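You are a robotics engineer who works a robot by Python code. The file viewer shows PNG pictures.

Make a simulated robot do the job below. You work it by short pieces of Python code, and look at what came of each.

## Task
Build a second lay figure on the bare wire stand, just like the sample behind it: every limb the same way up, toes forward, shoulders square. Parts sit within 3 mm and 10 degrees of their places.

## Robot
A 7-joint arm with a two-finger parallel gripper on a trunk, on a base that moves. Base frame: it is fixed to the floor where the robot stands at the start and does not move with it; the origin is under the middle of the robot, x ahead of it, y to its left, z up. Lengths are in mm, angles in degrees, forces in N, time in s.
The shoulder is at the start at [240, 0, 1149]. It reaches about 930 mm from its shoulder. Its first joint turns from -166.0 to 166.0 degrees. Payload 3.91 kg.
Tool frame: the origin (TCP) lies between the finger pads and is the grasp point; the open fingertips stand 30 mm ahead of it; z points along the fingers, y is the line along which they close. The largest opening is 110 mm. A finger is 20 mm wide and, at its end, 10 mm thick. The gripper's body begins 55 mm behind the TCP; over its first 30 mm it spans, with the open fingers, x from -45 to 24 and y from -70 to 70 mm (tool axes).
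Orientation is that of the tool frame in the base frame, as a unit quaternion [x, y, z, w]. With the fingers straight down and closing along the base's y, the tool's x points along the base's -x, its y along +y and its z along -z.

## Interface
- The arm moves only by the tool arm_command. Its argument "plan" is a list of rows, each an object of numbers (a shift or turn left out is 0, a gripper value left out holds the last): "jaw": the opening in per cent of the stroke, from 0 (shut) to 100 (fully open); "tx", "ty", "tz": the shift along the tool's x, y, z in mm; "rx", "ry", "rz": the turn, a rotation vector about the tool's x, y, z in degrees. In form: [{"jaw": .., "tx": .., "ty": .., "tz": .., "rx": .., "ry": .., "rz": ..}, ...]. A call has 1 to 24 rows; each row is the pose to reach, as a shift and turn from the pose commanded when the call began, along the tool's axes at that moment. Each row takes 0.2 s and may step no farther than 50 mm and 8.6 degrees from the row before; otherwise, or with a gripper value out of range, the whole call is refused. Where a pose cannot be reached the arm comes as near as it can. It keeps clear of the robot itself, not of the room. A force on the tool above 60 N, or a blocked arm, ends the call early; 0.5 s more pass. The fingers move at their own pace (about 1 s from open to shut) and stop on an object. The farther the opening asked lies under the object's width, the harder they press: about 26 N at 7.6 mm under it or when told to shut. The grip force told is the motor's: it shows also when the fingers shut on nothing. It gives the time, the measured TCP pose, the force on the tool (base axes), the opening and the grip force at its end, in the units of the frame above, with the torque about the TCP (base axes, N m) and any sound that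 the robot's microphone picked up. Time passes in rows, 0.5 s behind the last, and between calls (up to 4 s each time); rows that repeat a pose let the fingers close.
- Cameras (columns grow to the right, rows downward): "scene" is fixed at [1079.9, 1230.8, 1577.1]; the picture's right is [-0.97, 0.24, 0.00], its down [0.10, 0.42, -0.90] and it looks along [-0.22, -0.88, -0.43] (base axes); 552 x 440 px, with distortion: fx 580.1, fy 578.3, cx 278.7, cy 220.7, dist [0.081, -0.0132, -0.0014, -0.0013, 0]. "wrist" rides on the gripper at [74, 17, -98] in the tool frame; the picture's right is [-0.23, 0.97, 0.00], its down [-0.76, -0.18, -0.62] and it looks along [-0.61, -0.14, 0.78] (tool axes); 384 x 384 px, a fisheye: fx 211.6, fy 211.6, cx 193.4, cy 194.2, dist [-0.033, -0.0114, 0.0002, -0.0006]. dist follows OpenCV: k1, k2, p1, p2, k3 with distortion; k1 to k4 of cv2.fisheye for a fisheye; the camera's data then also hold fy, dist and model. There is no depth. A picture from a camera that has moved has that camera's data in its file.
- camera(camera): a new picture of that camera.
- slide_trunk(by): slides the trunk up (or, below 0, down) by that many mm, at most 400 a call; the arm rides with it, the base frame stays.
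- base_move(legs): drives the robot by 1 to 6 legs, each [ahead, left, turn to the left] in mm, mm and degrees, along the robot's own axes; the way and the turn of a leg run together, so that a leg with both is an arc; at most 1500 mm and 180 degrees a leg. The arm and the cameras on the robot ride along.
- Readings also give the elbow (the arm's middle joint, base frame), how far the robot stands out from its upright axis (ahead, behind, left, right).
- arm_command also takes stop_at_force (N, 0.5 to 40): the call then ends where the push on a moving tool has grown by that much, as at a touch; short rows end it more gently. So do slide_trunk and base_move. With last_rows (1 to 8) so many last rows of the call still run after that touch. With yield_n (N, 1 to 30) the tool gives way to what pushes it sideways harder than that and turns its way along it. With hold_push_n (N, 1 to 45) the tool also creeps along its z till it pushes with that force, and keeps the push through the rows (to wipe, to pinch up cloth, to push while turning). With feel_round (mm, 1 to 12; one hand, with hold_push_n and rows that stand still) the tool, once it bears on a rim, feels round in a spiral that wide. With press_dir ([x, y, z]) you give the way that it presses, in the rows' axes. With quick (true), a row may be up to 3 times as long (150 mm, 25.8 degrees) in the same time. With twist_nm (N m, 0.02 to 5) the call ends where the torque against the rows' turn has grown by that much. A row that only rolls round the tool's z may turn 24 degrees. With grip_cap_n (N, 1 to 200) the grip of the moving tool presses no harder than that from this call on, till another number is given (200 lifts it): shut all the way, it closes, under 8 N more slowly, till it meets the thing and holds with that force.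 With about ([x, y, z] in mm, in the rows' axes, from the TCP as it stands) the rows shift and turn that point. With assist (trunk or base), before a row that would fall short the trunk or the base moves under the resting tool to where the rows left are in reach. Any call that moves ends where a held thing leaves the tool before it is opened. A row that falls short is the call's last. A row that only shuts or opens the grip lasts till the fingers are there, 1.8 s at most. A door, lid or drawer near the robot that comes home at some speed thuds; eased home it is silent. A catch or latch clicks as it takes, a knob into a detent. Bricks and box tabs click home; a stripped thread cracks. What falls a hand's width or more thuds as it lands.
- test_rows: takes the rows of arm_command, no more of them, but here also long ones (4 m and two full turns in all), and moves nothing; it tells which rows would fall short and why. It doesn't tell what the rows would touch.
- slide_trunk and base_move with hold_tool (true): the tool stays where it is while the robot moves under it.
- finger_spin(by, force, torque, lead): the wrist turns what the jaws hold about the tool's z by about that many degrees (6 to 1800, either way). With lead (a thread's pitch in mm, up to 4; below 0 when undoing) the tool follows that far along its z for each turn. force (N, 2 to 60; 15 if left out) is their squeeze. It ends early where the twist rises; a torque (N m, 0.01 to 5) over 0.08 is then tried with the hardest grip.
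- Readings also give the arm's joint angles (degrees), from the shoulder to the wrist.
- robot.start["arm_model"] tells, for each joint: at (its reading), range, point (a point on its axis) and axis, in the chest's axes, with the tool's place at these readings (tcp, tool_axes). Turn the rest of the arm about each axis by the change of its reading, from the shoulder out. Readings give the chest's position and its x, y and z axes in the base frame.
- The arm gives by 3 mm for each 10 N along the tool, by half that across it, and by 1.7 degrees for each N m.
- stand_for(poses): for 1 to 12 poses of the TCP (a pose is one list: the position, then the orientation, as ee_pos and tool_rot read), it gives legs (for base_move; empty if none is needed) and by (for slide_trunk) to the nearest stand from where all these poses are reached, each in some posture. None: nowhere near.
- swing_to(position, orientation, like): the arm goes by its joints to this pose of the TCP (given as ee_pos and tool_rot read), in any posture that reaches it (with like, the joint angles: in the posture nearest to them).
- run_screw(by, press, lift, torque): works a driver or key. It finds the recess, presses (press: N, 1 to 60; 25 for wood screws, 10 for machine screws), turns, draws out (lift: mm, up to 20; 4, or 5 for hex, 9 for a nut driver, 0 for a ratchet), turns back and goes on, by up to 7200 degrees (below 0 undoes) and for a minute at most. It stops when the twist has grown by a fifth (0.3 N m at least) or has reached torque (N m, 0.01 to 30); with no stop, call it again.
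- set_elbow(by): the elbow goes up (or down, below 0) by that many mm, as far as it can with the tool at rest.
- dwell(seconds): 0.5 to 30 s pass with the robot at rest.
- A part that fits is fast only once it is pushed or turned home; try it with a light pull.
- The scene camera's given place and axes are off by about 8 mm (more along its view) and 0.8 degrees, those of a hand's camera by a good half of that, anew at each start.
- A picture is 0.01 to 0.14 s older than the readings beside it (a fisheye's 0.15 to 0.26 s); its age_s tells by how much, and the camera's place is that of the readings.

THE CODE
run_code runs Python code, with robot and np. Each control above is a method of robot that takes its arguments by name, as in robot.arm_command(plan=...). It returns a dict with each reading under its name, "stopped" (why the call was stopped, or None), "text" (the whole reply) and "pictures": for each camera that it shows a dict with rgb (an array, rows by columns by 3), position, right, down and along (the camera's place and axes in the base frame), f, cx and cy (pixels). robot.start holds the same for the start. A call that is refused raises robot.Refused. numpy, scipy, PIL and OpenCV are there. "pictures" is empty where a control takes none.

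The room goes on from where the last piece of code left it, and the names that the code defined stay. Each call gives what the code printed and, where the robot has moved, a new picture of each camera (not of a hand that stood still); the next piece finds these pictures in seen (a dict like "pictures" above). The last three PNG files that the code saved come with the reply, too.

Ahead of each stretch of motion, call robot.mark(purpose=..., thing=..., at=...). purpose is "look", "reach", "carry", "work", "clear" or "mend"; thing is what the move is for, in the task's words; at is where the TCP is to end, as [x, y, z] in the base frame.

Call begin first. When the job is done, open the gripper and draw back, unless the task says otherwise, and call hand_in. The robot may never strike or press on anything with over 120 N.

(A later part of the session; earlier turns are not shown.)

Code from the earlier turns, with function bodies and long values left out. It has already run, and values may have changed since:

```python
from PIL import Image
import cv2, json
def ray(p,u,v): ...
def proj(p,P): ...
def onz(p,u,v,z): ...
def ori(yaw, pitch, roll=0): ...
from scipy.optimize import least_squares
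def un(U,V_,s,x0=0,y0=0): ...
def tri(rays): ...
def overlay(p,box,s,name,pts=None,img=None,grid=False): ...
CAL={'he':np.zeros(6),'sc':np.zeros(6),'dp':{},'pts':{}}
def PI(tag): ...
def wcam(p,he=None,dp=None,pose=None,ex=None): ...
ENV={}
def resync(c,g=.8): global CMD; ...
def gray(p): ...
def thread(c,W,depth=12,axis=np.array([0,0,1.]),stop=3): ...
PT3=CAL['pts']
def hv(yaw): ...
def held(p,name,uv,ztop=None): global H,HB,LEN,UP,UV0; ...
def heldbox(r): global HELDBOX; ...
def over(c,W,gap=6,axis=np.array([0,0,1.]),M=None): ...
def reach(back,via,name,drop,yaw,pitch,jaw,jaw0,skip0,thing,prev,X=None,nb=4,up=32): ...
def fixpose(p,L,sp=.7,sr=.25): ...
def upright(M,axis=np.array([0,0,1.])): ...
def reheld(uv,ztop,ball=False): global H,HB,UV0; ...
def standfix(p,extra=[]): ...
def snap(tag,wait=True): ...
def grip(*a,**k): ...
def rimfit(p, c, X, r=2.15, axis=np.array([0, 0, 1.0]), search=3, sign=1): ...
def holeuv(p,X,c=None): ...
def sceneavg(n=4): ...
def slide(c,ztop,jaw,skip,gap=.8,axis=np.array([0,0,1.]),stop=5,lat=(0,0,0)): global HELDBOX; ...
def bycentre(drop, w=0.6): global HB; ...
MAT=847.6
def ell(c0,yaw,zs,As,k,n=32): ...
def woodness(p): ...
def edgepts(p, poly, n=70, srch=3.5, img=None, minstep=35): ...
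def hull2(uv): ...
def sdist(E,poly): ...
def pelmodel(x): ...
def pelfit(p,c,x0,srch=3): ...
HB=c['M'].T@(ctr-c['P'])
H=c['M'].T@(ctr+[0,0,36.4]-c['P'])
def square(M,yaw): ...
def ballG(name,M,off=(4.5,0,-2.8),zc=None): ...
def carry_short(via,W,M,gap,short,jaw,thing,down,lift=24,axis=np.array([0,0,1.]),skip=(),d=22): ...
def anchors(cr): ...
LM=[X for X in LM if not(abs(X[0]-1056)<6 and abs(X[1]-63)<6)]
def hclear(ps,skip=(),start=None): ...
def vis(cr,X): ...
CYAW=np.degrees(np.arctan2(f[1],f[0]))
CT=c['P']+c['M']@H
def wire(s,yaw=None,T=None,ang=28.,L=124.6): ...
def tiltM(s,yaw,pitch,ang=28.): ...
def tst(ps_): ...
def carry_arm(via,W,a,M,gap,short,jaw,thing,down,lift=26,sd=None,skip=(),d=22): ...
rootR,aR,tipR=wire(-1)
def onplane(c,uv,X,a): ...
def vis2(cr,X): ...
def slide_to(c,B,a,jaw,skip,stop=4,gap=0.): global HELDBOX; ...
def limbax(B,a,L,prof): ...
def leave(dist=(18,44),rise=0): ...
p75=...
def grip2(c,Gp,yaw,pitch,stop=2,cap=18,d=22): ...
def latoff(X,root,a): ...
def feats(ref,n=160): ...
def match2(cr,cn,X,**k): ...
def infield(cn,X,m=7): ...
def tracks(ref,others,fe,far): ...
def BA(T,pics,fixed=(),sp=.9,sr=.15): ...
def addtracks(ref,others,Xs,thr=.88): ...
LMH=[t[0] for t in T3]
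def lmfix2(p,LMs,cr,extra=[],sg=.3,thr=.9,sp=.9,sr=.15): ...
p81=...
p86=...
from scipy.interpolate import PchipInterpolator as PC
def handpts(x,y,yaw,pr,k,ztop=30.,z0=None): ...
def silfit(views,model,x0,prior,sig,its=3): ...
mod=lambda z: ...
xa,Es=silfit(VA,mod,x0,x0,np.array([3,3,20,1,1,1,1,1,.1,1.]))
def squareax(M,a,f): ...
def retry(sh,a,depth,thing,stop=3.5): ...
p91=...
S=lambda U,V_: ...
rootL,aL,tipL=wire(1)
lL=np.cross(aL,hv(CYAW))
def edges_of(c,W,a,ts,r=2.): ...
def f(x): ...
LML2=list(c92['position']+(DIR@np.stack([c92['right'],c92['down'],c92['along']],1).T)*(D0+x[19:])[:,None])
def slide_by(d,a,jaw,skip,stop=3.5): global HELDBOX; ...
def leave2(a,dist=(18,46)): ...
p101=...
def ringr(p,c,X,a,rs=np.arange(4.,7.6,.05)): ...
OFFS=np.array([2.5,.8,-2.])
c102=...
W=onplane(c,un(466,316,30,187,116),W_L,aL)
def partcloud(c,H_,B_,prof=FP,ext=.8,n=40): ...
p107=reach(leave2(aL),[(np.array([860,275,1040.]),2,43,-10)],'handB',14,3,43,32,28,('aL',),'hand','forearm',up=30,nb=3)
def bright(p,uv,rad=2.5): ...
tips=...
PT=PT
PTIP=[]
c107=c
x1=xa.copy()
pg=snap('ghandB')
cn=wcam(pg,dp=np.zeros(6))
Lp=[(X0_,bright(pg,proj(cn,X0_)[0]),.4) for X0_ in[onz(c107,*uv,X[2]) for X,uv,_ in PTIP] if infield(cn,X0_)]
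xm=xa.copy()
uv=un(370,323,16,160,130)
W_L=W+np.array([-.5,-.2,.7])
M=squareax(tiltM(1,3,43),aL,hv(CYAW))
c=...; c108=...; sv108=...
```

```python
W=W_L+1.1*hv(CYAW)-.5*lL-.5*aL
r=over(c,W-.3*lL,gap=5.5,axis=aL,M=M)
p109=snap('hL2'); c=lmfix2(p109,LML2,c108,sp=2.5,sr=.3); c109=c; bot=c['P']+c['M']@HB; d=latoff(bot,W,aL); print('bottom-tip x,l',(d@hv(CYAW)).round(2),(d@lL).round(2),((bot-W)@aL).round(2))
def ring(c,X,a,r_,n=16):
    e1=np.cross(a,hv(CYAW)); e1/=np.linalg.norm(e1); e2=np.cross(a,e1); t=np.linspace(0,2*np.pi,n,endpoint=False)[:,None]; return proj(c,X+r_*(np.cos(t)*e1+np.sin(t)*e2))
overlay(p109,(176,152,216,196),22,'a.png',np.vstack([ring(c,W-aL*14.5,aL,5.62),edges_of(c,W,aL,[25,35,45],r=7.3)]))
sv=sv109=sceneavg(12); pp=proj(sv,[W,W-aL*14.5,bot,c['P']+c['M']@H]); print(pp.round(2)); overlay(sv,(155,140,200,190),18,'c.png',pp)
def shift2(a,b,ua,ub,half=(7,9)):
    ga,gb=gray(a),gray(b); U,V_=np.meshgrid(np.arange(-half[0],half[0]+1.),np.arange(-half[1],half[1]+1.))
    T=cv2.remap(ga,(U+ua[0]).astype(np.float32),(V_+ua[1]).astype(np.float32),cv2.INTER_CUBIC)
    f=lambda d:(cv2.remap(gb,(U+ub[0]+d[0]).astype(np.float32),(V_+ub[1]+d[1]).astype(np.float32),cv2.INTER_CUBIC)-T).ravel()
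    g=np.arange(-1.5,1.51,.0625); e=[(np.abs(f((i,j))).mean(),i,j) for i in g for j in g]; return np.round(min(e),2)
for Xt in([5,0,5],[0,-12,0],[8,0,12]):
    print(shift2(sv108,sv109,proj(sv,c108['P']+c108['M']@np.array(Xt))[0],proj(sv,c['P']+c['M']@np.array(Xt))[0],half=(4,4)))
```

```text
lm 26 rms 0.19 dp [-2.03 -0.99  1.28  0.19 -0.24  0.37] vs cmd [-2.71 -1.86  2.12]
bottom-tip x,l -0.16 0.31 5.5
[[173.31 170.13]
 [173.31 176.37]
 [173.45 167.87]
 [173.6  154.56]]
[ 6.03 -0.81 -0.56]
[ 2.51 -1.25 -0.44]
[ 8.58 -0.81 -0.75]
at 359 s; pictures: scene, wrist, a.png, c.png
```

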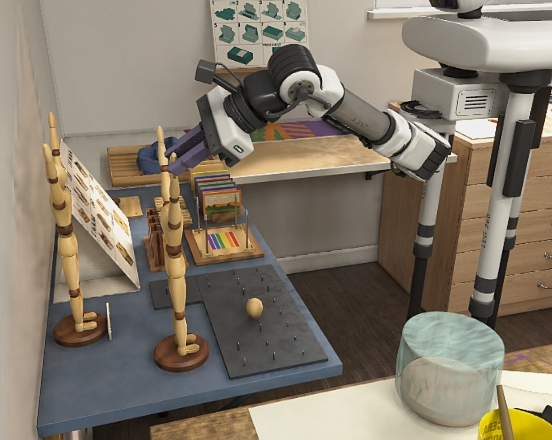

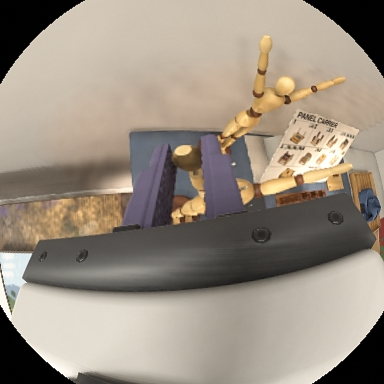

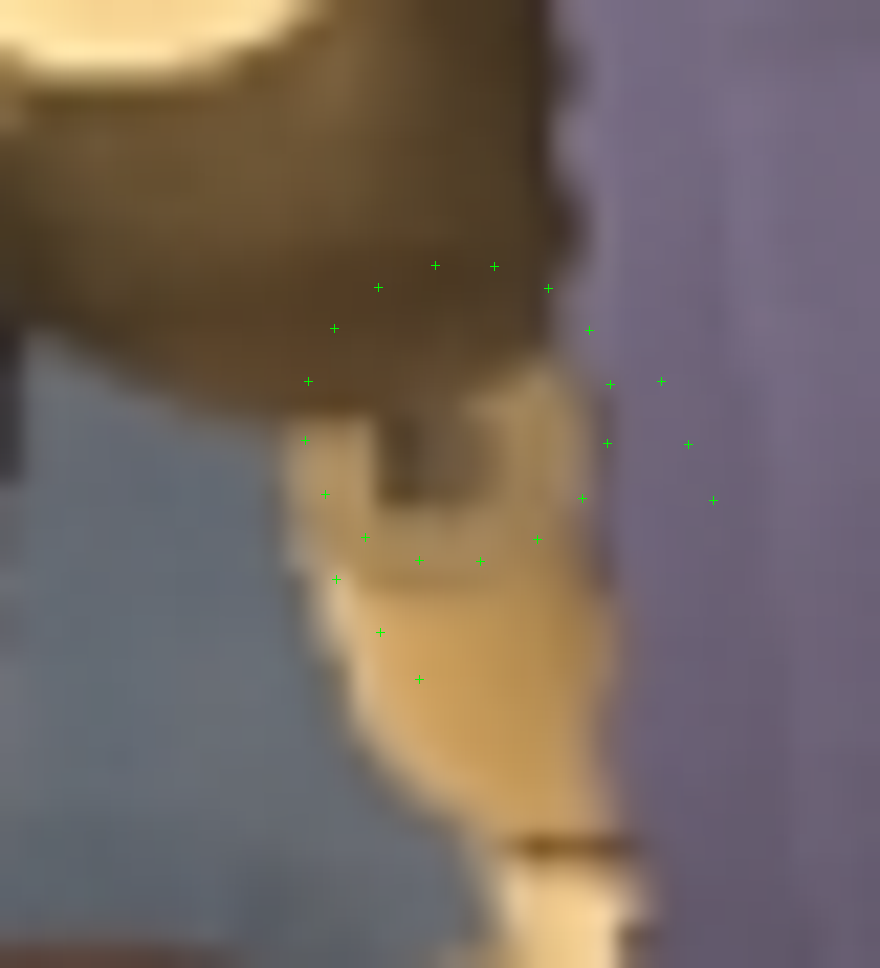

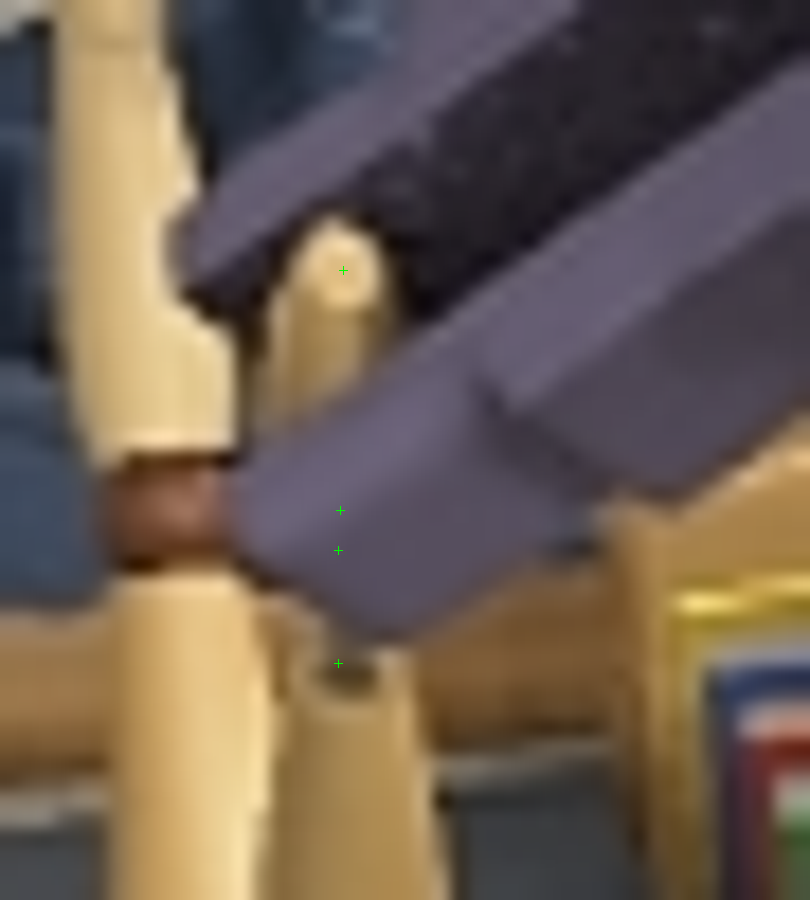

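```python
W2=W-1.0*hv(CYAW)+.45*lL
r=thread(c,W2,depth=14.2,axis=aL,stop=3.5)
p110=snap('hL3',wait=False); c=lmfix2(p110,LML2,c109,sp=2.5,sr=.3); bot=c['P']+c['M']@HB; d=latoff(bot,W2,aL); print('bottom-tip x,l',(d@hv(CYAW)).round(2),(d@lL).round(2),((bot-W)@aL).round(2))
overlay(p110,(166,138,216,196),16,'a.png',np.vstack([ring(c,W2-aL*14.5,aL,5.62),[UV0]]))
sv=sceneavg(10); pp=proj(sv,[W,W-aL*14.5,bot,c['P']+c['M']@H]); overlay(sv,(155,140,200,190),16,'c.png',pp)
```

```text
lateral [-0.85  0.07 -0.07] gap 5.5
t 361.5 ee [1017.2, 381.0, 1281.4] err [-0.8 -0.1  0.3] [ 0.1 -0.3 -0.2] F [0.0, 0.4, -0.9] [-0.01, -0.02, 0.02] jaw 19.4 15.4 q [-68, 101, 60, 51, 71, 75, -4] elb [570.0, 310.0, 1231.0] chest [310.6, 0.7, 1144.8] ["joints allow a turn about the tool's z of: [170.0, -170.0]"]
lm 29 rms 0.18 dp [-0.92 -0.53  3.11  0.18 -0.1   0.27] vs cmd [-1.23 -1.09  3.55]
bottom-tip x,l 1.47 -0.05 -12.64
at 362 s; pictures: scene, wrist, a.png, c.png
```

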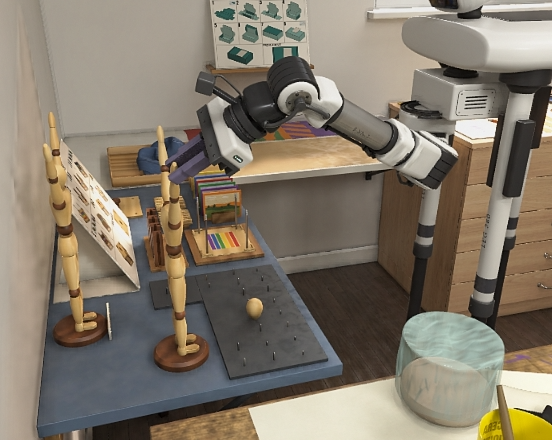

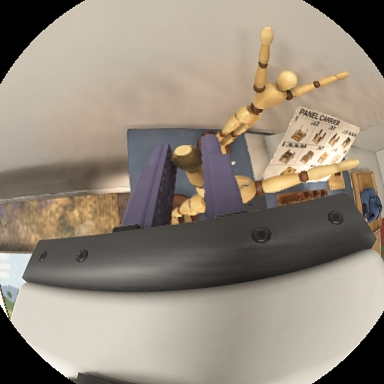

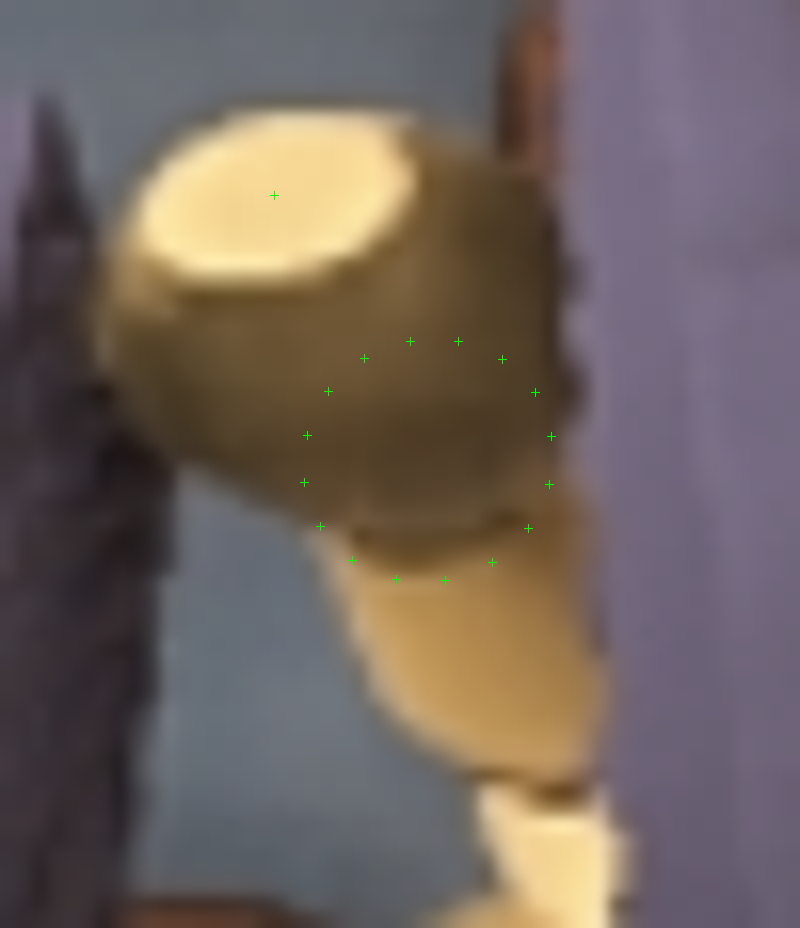

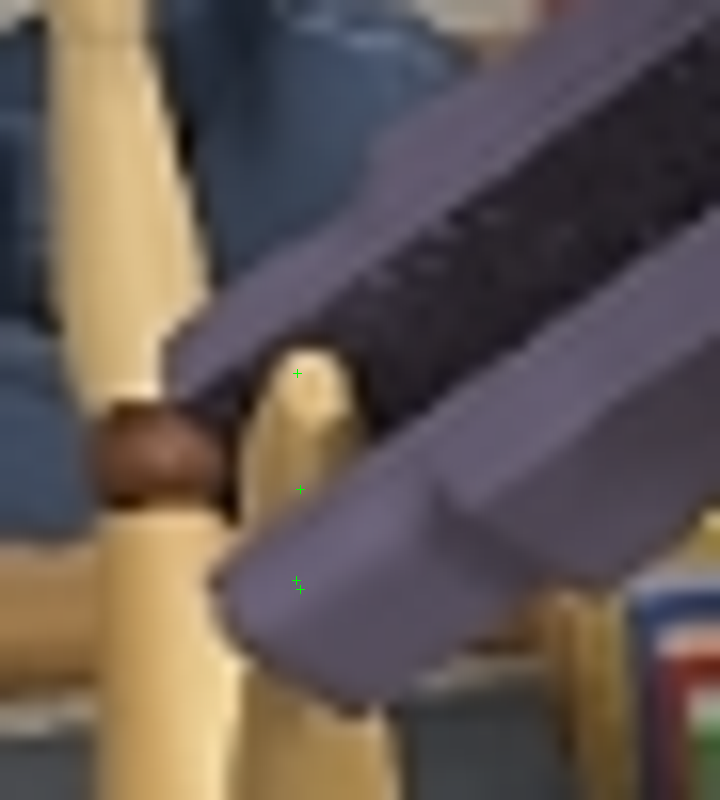

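```python
def headpts(z):
    x,y,yaw,k,ht=z[:5]; pr=z[5:]; s=(1-np.cos(np.linspace(0,np.pi,26)))/2
    A=PC([0,.12,.3,.55,.78,.93,1],pr)(s); return ell(np.array([x,y]),yaw,MAT-.5+s*ht,A,k,n=40)
VH=[(q,wcam(q)) for q in(p107,PI('ghandB'),p91,PI('guarmB'),p81,PI('gfarmA'),p75,p86)]+[(sv,sv)]
h0=np.array([872.8,191.7,3.5,1,50,8,13,18,20,18,11.5,4.])
xh,Eh=silfit(VH,headpts,h0,h0,np.array([3,3,30,.1,4,4,3,3,3,3,3,4.]),its=4); np.set_printoptions(suppress=True); print(xh.round(2))
Wd=Image.new('RGB',(1500,500))
for i,j in enumerate((0,2,8)):
    p_,cq=VH[j]; u,v=proj(cq,[872.8,191.7,873])[0]; h=32 if j<8 else 16; overlay(p_,(int(u)-h,int(v)-h,int(u)+h,int(v)+h),250/h,'t.png',hull2(proj(cq,headpts(xh)))); Wd.paste(Image.open('t.png'),(500*i,0))
Wd.save('a.png'); import os; os.remove('t.png')
```

```text
[872.64 191.57   2.05   1.    49.45   5.89  11.08  15.48  18.1   16.11
   9.72   5.22] [60, 60, 59, 59, 42, 33, 32, 23, 49] rms 0.33
[872.64 191.57   2.05   1.    49.45   5.89  11.08  15.48  18.1   16.11
   9.72   5.22]
at 362 s; pictures: a.png
```

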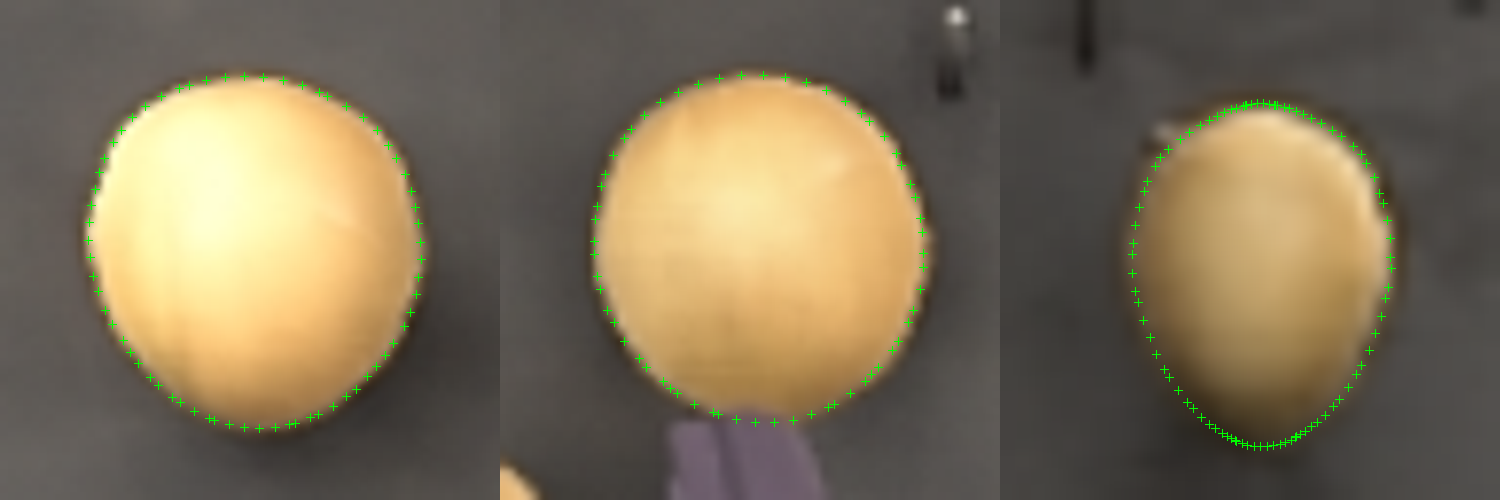

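```python
ENV['hL']=limbax(rootL+aL*111,aL,30,[6.5,9.5,10.3,9.3,4.5]); HELDBOX={}; ENV['head']=headpts(xh)
HC=np.array([872.64,191.57,MAT+28.]); Gh=HC+ori(3,52)[:,2]*1.5
p111=reach(leave2(aL,(16,44)),[(np.array([900,255,1070.]),0,48,-10)],'head',0,3,52,50,30,('aL',),'head','hand',X=Gh,up=38,nb=3)
if p111:
    cn=wcam(p111,dp=np.zeros(6)); overlay(p111,(150,115,230,195),10,'b.png',hull2(proj(cn,headpts(xh))))
    sv=sceneavg(10); overlay(sv,(30,100,210,250),6,'c.png')
```

```text
clear [('hL', (3.7, 'fL', 0.11)), ('fL', (9.0, 'fL', 0.0)), ('eL', (46.0, 'fL', 0.0)), ('uL', (59.6, 'fL', 0.0))]
clear [('head', (6.9, 'fL', 0.97)), ('pins', (13.2, 'fL', 0.97)), ('fL', (63.7, 'fL', 0.0)), ('eL', (69.1, 'fL', 0.0))]
t 365.4 ee [850.6, 189.6, 931.6] err [-1.4 -0.9  1.8] [-0.1 -0.2  0.1] F [0.5, -0.8, 0.4] [0.06, -0.01, 0.01] jaw 50.4 0.0 q [-96, 85, 96, 130, 124, 59, -46] elb [408.0, 360.0, 1105.0] chest [310.6, 0.7, 1144.8] ["joints allow a turn about the tool's z of: [100.0, -170.0]"]
at 366 s; pictures: scene, wrist, a.png, b.png, c.png
```

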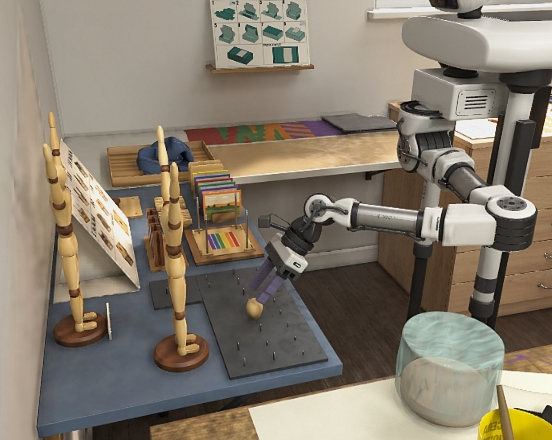

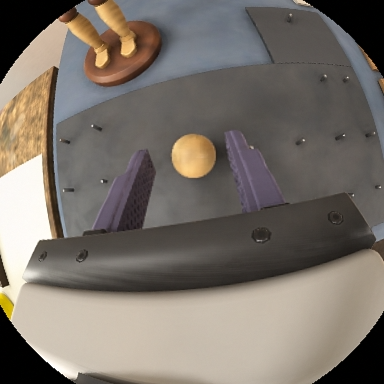

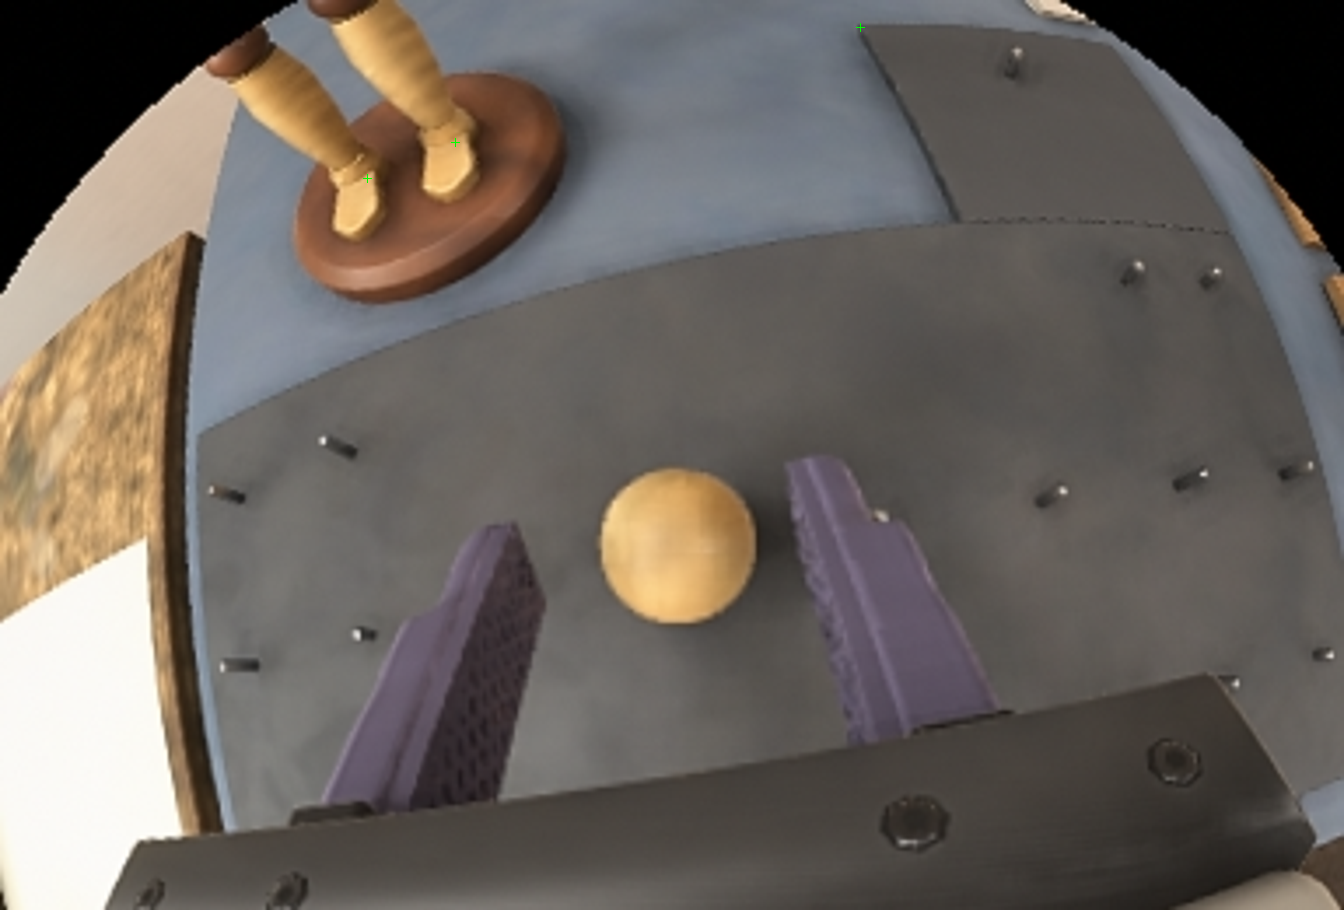

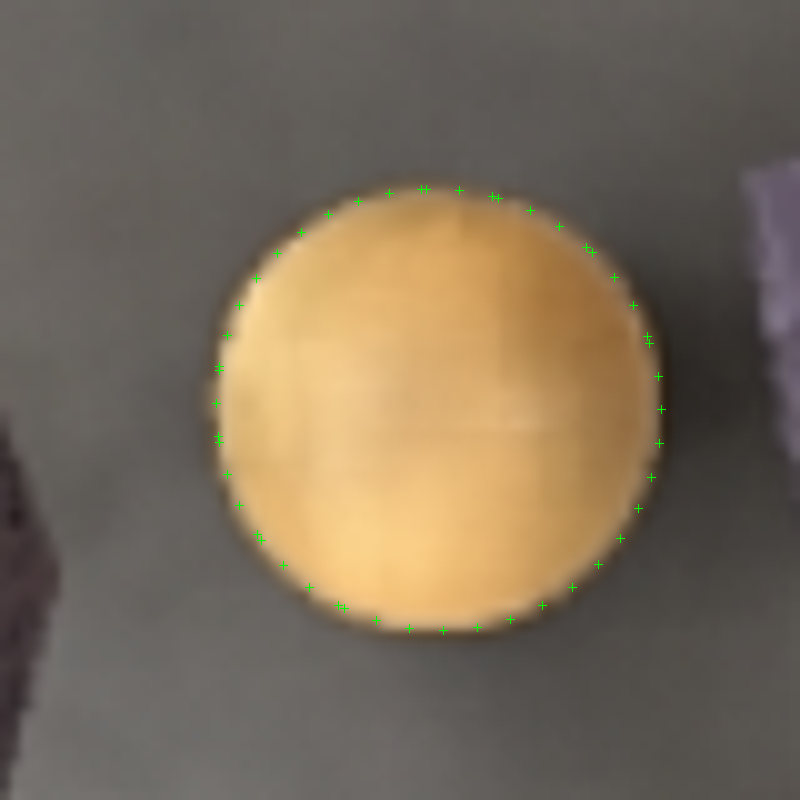

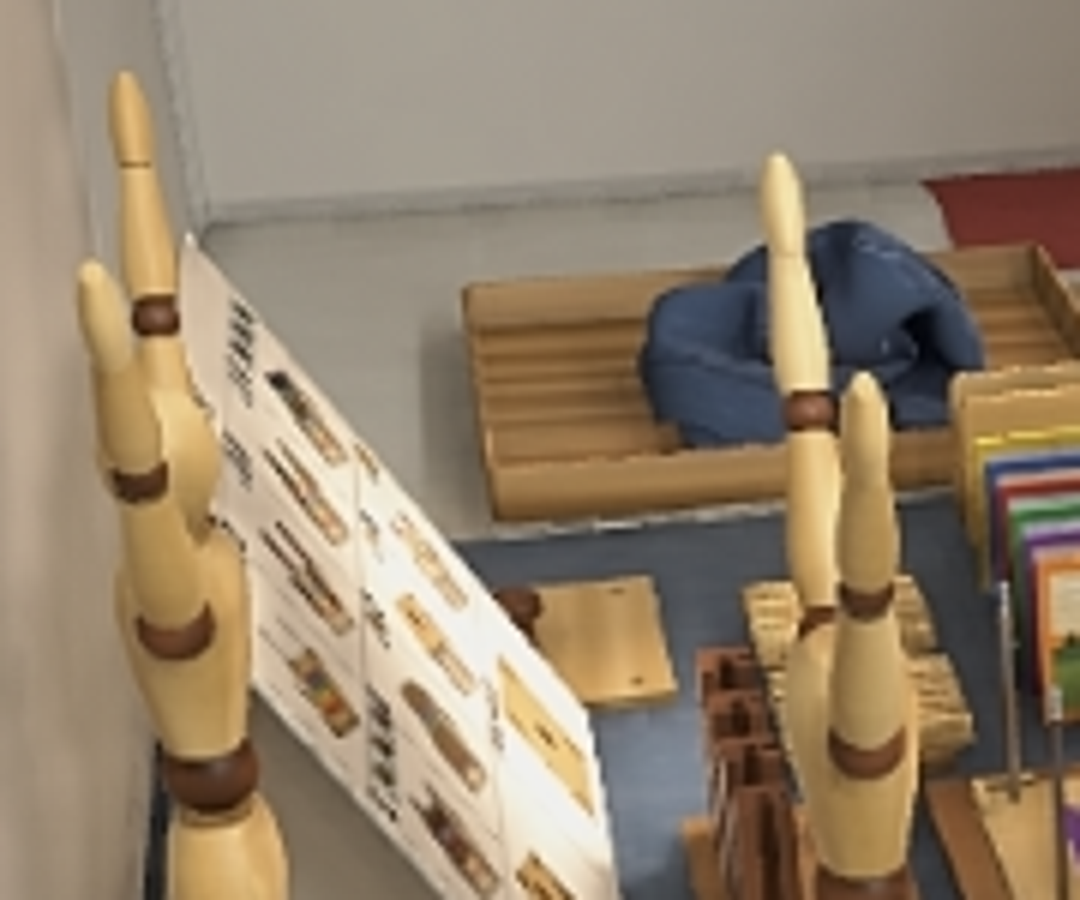

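```python
PTX=[X for X,_,_ in PTIP]
def headfix(p,X3,sp=1.):
    cn=wcam(p,dp=np.zeros(6)); Lp=[(X,bright(p,proj(cn,X)[0])) for X in X3 if infield(cn,X) and not(90<proj(cn,X)[0][0]<290 and proj(cn,X)[0][1]>135)]
    Lp=[l for l in Lp if np.linalg.norm(l[1]-proj(cn,l[0])[0])<2.6]; return Lp
Lp=headfix(p111,PTX); cn=wcam(p111,dp=np.zeros(6)); E=edgepts(p111,hull2(proj(cn,headpts(xh))),n=60); HP3=headpts(xh)
f=lambda d: np.r_[sdist(E,hull2(proj(wcam(p111,dp=d),HP3)))/.9,((proj(wcam(p111,dp=d),[l[0] for l in Lp])-[l[1] for l in Lp])/.5).ravel(),d/[1,1,1,.2,.2,.2]]
d=least_squares(f,np.zeros(6)).x; CAL['dp'][p111['tag']]=d; c=c111=wcam(p111); print(len(Lp),d.round(2))
r=grip(c,Gh,3,52)
pg=snap('ghead'); cn=wcam(pg,dp=np.zeros(6)); X3=[onz(c111,*uv,X[2]) for X,uv in Lp]
c=lmfix2(pg,[np.array([1018,288,868.]),np.array([1020,252,868.]),PT3['mat2'],np.array([1051.6,47.1,858])],c111,extra=[(X,uv,.4) for X,uv in headfix(pg,X3)],sg=.4,thr=.88,sp=1.2)
overlay(pg,(145,112,235,200),10,'a.png',hull2(proj(c,HP3)))
```

```text
3 [ 0.12  0.02 -0.8  -0.05  0.04  0.08]
t 368.6 ee [860.1, 190.3, 892.0] err [-0.3 -0.8  1.1] [ 0.3 -0.1 -0.3] F [-0.1, -1.1, -1.1] [-0.03, 0.0, -0.05] jaw 34.3 14.8 q [-94, 82, 101, 127, 130, 58, -45] elb [416.0, 358.0, 1083.0] chest [310.6, 0.7, 1144.8] ['mean force: [-0.05, -0.41, -0.03]', "joints allow a turn about the tool's z of: [110.0, -180.0]"]
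lm 4 rms 0.5 dp [-0.39  0.41 -0.88 -0.09 -0.05  0.03] vs cmd [-0.32 -0.05  0.25]
at 369 s; pictures: scene, wrist, a.png
```

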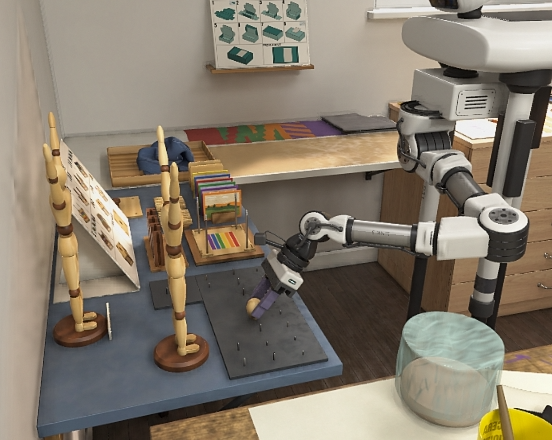

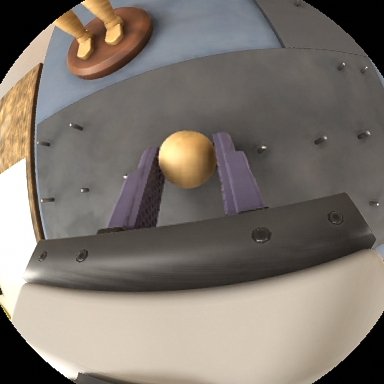

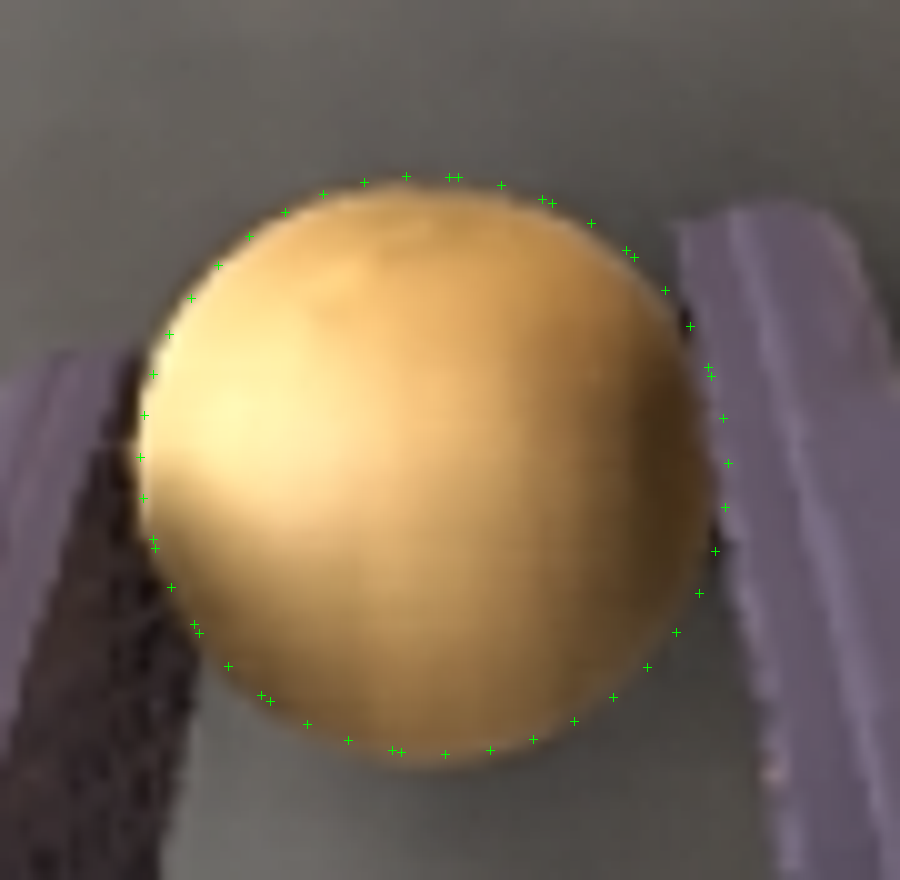

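```python
tp=[(324,441,864.4),(215,490,864.4),(226,664,864.4),(357,633,855.6),(1062,490,864.6),(1203,472,864.6),(1309,466,864.6),(1139,267,858),(1217,271,858),(880,515,864.6)]
X3=[onz(c111,*bright(p111,un(U,V_,3.5)),z) for U,V_,z in tp]; cn=wcam(pg,dp=np.zeros(6))
Lp=[(X,bright(pg,proj(cn,X)[0]),.35) for X in X3[:9] if infield(cn,X,3)]
mask=np.zeros((384,384),np.uint8); mask[10:125,55:175]=255
Xs=[]
for U,V_,z in[(357,228,862),(450,190,862),(370,170,875),(448,130,875),(200,434,847),(958,220,847)]: Xs.append(onz(c111,*un(U,V_,3.5),z))
c=lmfix2(pg,Xs,c111,extra=Lp,sg=.5,thr=.9,sp=1.2)
def inhandfit(p,c,cloud0,B0,fitz=False):
    E=edgepts(p,hull2(proj(c,cloud0)),n=80)
    f=lambda d: np.r_[sdist(E,hull2(proj(c,cloud0+d)))/.3,d/[2,2,.7]]
    r_=least_squares(f,np.zeros(3),loss='soft_l1'); print('shift',r_.x.round(2),len(E)); return r_.x
dh=inhandfit(pg,c,HP3,None); d0=inhandfit(p111,c111,HP3,None)
sv=sceneavg(12); overlay(sv,(238,285,278,325),20,'c.png',hull2(proj(sv,HP3)))
```

```text
lm 9 rms 0.34 dp [-0.25  0.4  -0.67 -0.03 -0.02  0.03] vs cmd [-0.19 -0.06  0.46]
shift [-0.27  0.45  0.3 ] 52
shift [ 0.08  0.06 -0.31] 80
at 369 s; pictures: c.png
```

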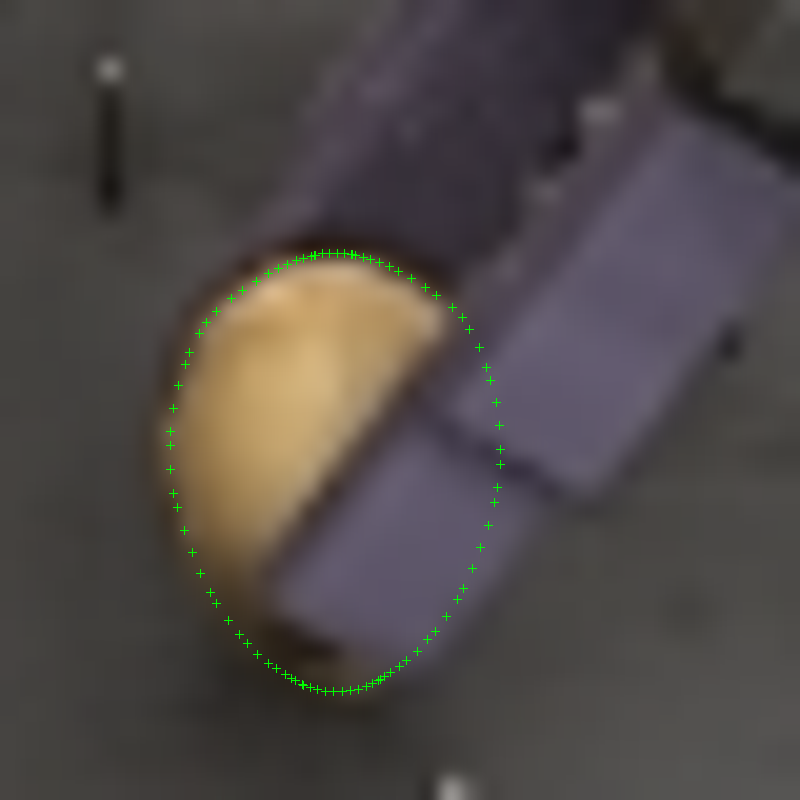

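```python
dd=dh-d0; dd[2]=0; B=np.r_[xh[:2],MAT-.3]+.55*dd; Tp=np.r_[xh[:2],MAT+49]+1.3*dd
HB=c['M'].T@(B-c['P']); H=c['M'].T@(Tp-c['P']); LEN=49.3; print(H.round(2),HB.round(2)); heldbox(17); ENV.pop('head'); resync(c)
HCL=(HP3+dd-c['P'])@c['M']; UPZ=np.array([0,0,1.])
ST=CT+np.array([.6,0,17.3]); M=upright(ori(3,52))
if carry_arm([((895,215,1020),.4),((965,262,1180),.9)],ST,UPZ,M,8,44,34,'head',25,lift=28):
    p112=snap('hd1'); c=standfix(p112); c112=c
    overlay(p112,(0,0,384,260),3.5,'b.png',proj(c,[ST,CT,rootR+aR*61,rootL+aL*61]))
    u,v=proj(c,ST)[0]; bx=(int(u)-14,int(v)-10,int(u)+18,int(v)+22); print(bx); overlay(p112,bx,30,'a.png',proj(c,[ST,ST-UPZ*4,ST-UPZ*17.3]))
    sv=sv112=sceneavg(12); overlay(sv,(155,165,220,235),14,'c.png',np.vstack([hull2(proj(sv,c['P']+HCL@c['M'].T)),proj(sv,[ST,CT])]))
```

```text
[12.74 -0.53  3.26] [-17.34   0.16  42.32]
resync [-0.19 -0.06  0.46] [ 0.27 -0.03 -0.36]
12 rows [ 4.  52.4  1.3]
clear [('pins', (21.1, 'fR', 0.0)), ('spine', (27.0, 'held0', 0.97)), ('chest', (29.6, 'held0', 0.86)), ('uL', (39.8, 'held0', 0.97))]
t 371.4 ee [981.2, 268.0, 1231.4] err [-0.6  0.8 -0.9] [ 0.  -0.1 -0.1] F [-0.6, 0.2, -0.6] [0.02, 0.02, -0.02] jaw 34.3 15.3 q [-76, 107, 70, 86, 86, 75, -18] elb [530.0, 322.0, 1260.0] chest [310.6, 0.7, 1144.8] ["joints allow a turn about the tool's z of: [190.0, -150.0]"]
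lm 5 rms 0.38 dp [ 0.    0.14 -0.3   0.05  0.05  0.03] vs cmd [-0.53  0.98 -1.41]
(172, 102, 204, 134)
at 372 s; pictures: scene, wrist, b.png, a.png, c.png
```

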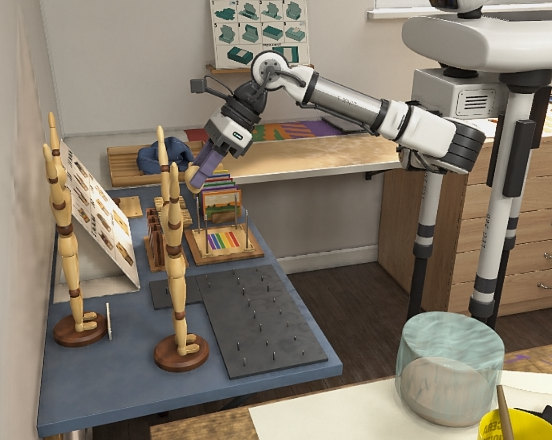

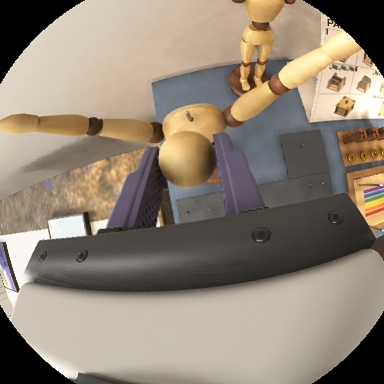

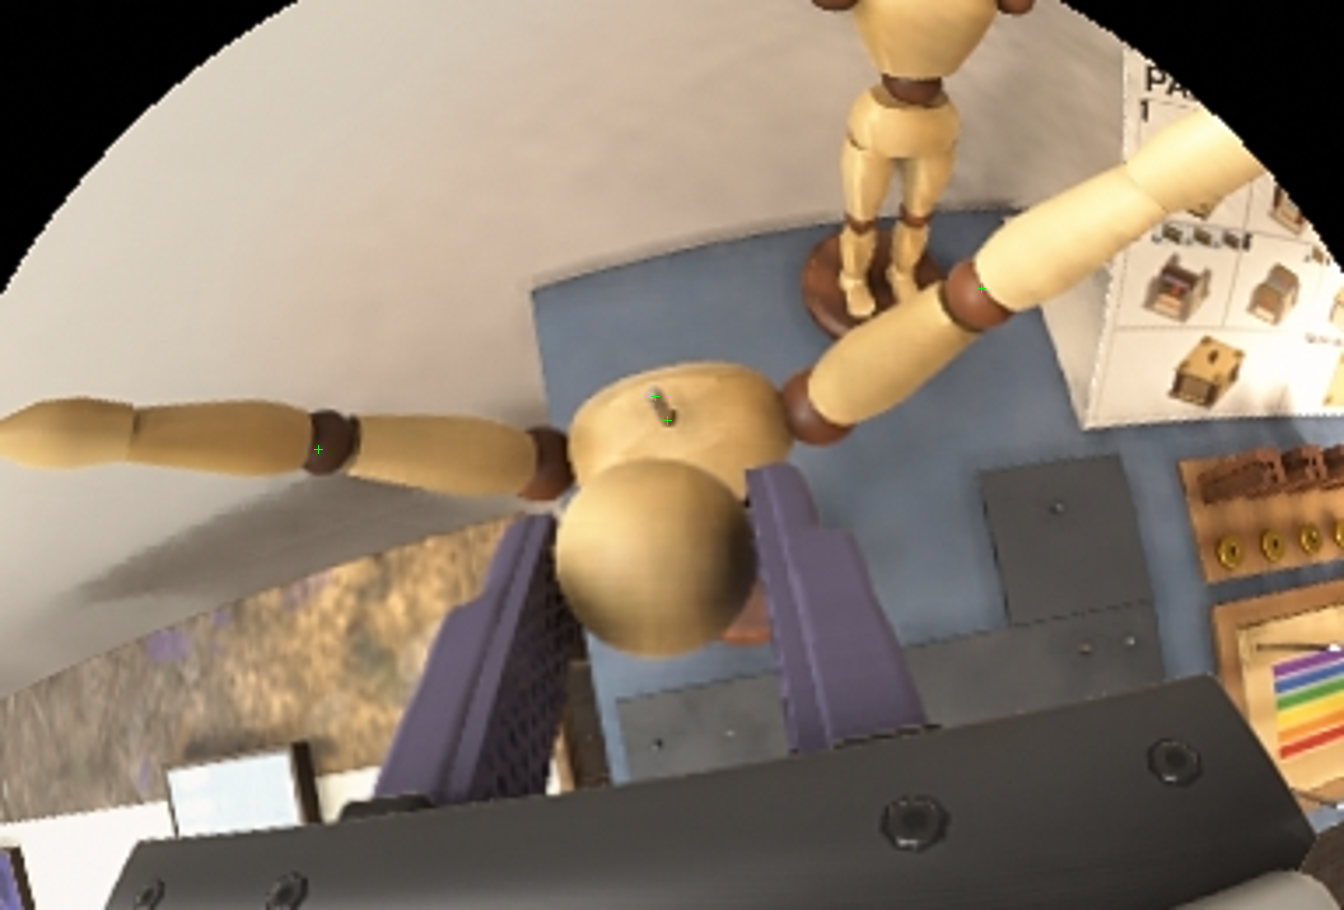

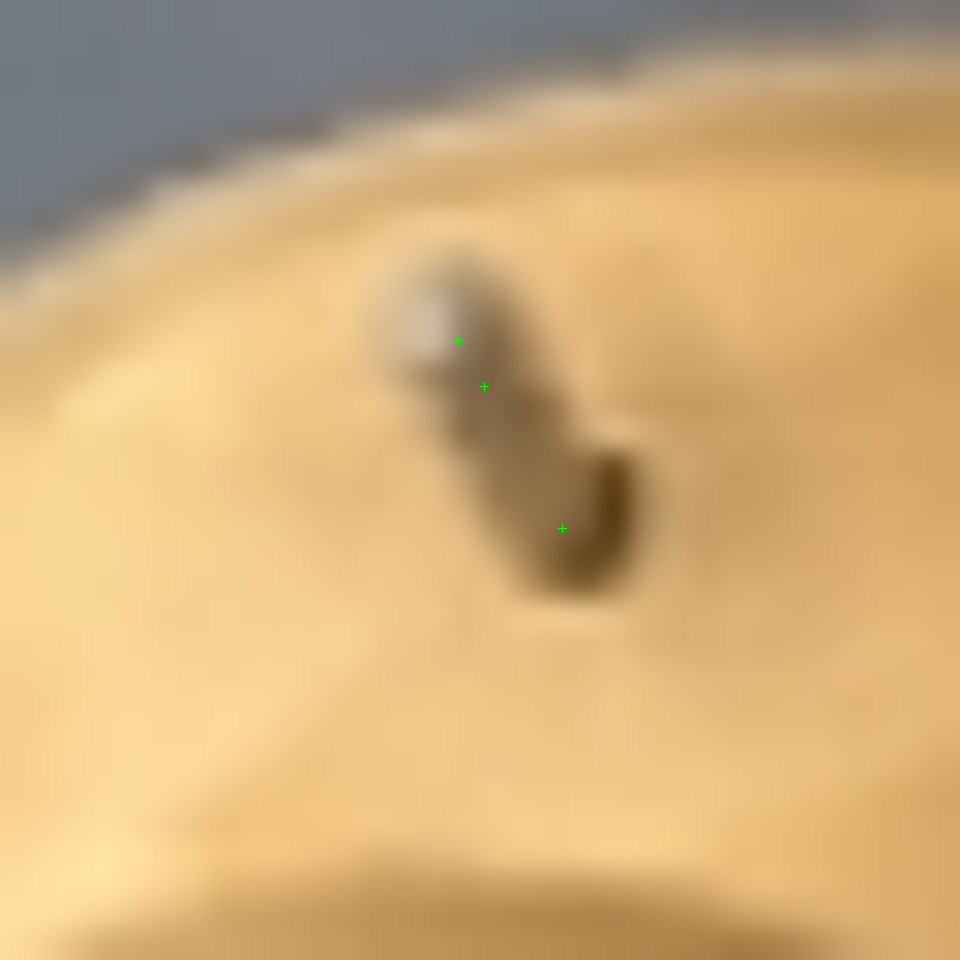

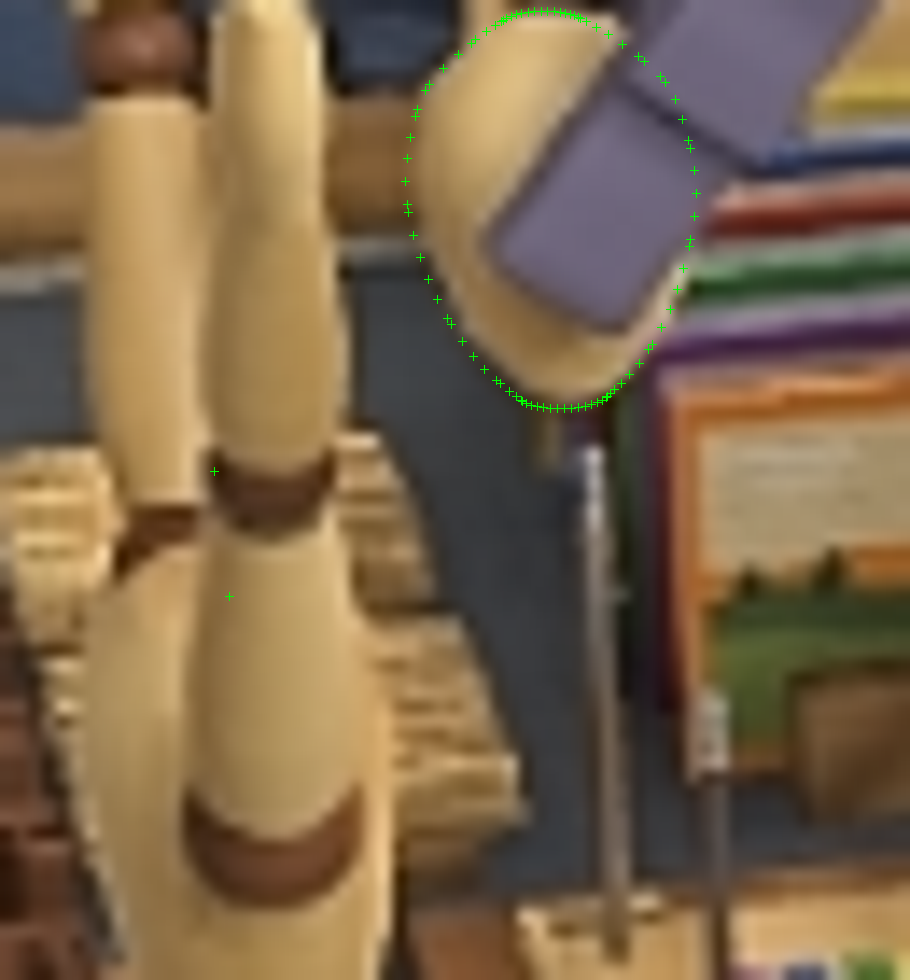

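```python
W=onz(c,*un(444,315,30,172,102),ST[2]); print((W-ST).round(2))
nF=hv(CYAW); NEAR=[onplane(c,un(U,V_,3.5),CT+nF*.6,nF) for U,V_ in[(330,443),(352,446),(310,441),(548,462),(133,432),(977,295),(958,303),(993,283),(815,407),(1148,188)]]
for X in NEAR: print(X.round(1),end=' ')
def depthfix(uv,root,a):
    o,d=ray(c,*uv); A=np.stack([d,-a],1); t=np.linalg.lstsq(A,root-o,rcond=None)[0]; return o+d*t[0]
NEAR=[depthfix(un(U,V_,3.5),*( (rootL+[.8,-.6,.3],aL) if U<600 else (rootR+[.3,-.6,-.3],aR))) for U,V_ in[(330,443),(352,446),(310,441),(548,462),(133,432),(977,295),(958,303),(993,283),(815,407),(1148,188)]]
print(); print(np.round(NEAR,1).tolist())
r=over(c,W,gap=5.5,axis=UPZ,M=M)
p113=snap('hd2'); c=lmfix2(p113,NEAR+LM+LMH,c112,sp=1.2,sr=.2); c113=c; bot=c['P']+c['M']@HB; print('bottom-tip',(bot-W).round(2),'tilt',np.degrees((c['M']@(H-HB)/LEN)[:2]).round(2))
overlay(p113,(0,0,384,260),3.5,'b.png',proj(c,NEAR+[CT]))
sv=sv113=sceneavg(12); overlay(sv,(145,160,200,230),14,'c.png',np.vstack([hull2(proj(sv,c['P']+HCL@c['M'].T)),proj(sv,[W,CT])]))
```

```text
[0.83 0.3  0.  ]
[1033.6  340.6 1211. ] [1033.8  338.4 1204.9] [1033.5  342.8 1216. ] [1035.6  307.3 1151.5] [1032.4  361.5 1255.1] [1042.1  197.8 1207.3] [1041.9  201.5 1204. ] [1042.3  195.4 1212.6] [1040.1  231.7 1147.7] [1043.6  173.6 1250.7] 
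[[1034.3, 341.7, 1209.4], [1034.2, 339.0, 1204.0], [1034.3, 344.2, 1214.2], [1036.9, 308.6, 1147.5], [1033.9, 364.4, 1252.9], [1041.4, 198.4, 1208.7], [1042.0, 201.5, 1203.9], [1041.7, 195.9, 1213.6], [1040.3, 231.6, 1147.2], [1042.4, 174.9, 1252.3]]
lm 12 rms 0.41 dp [ 1.01  0.13 -0.41 -0.17  0.23  0.35] vs cmd [-0.23 -0.03 -1.29]
bottom-tip [ 0.28 -1.11  5.62] tilt [0.02 0.2 ]
at 374 s; pictures: scene, wrist, b.png, c.png
```

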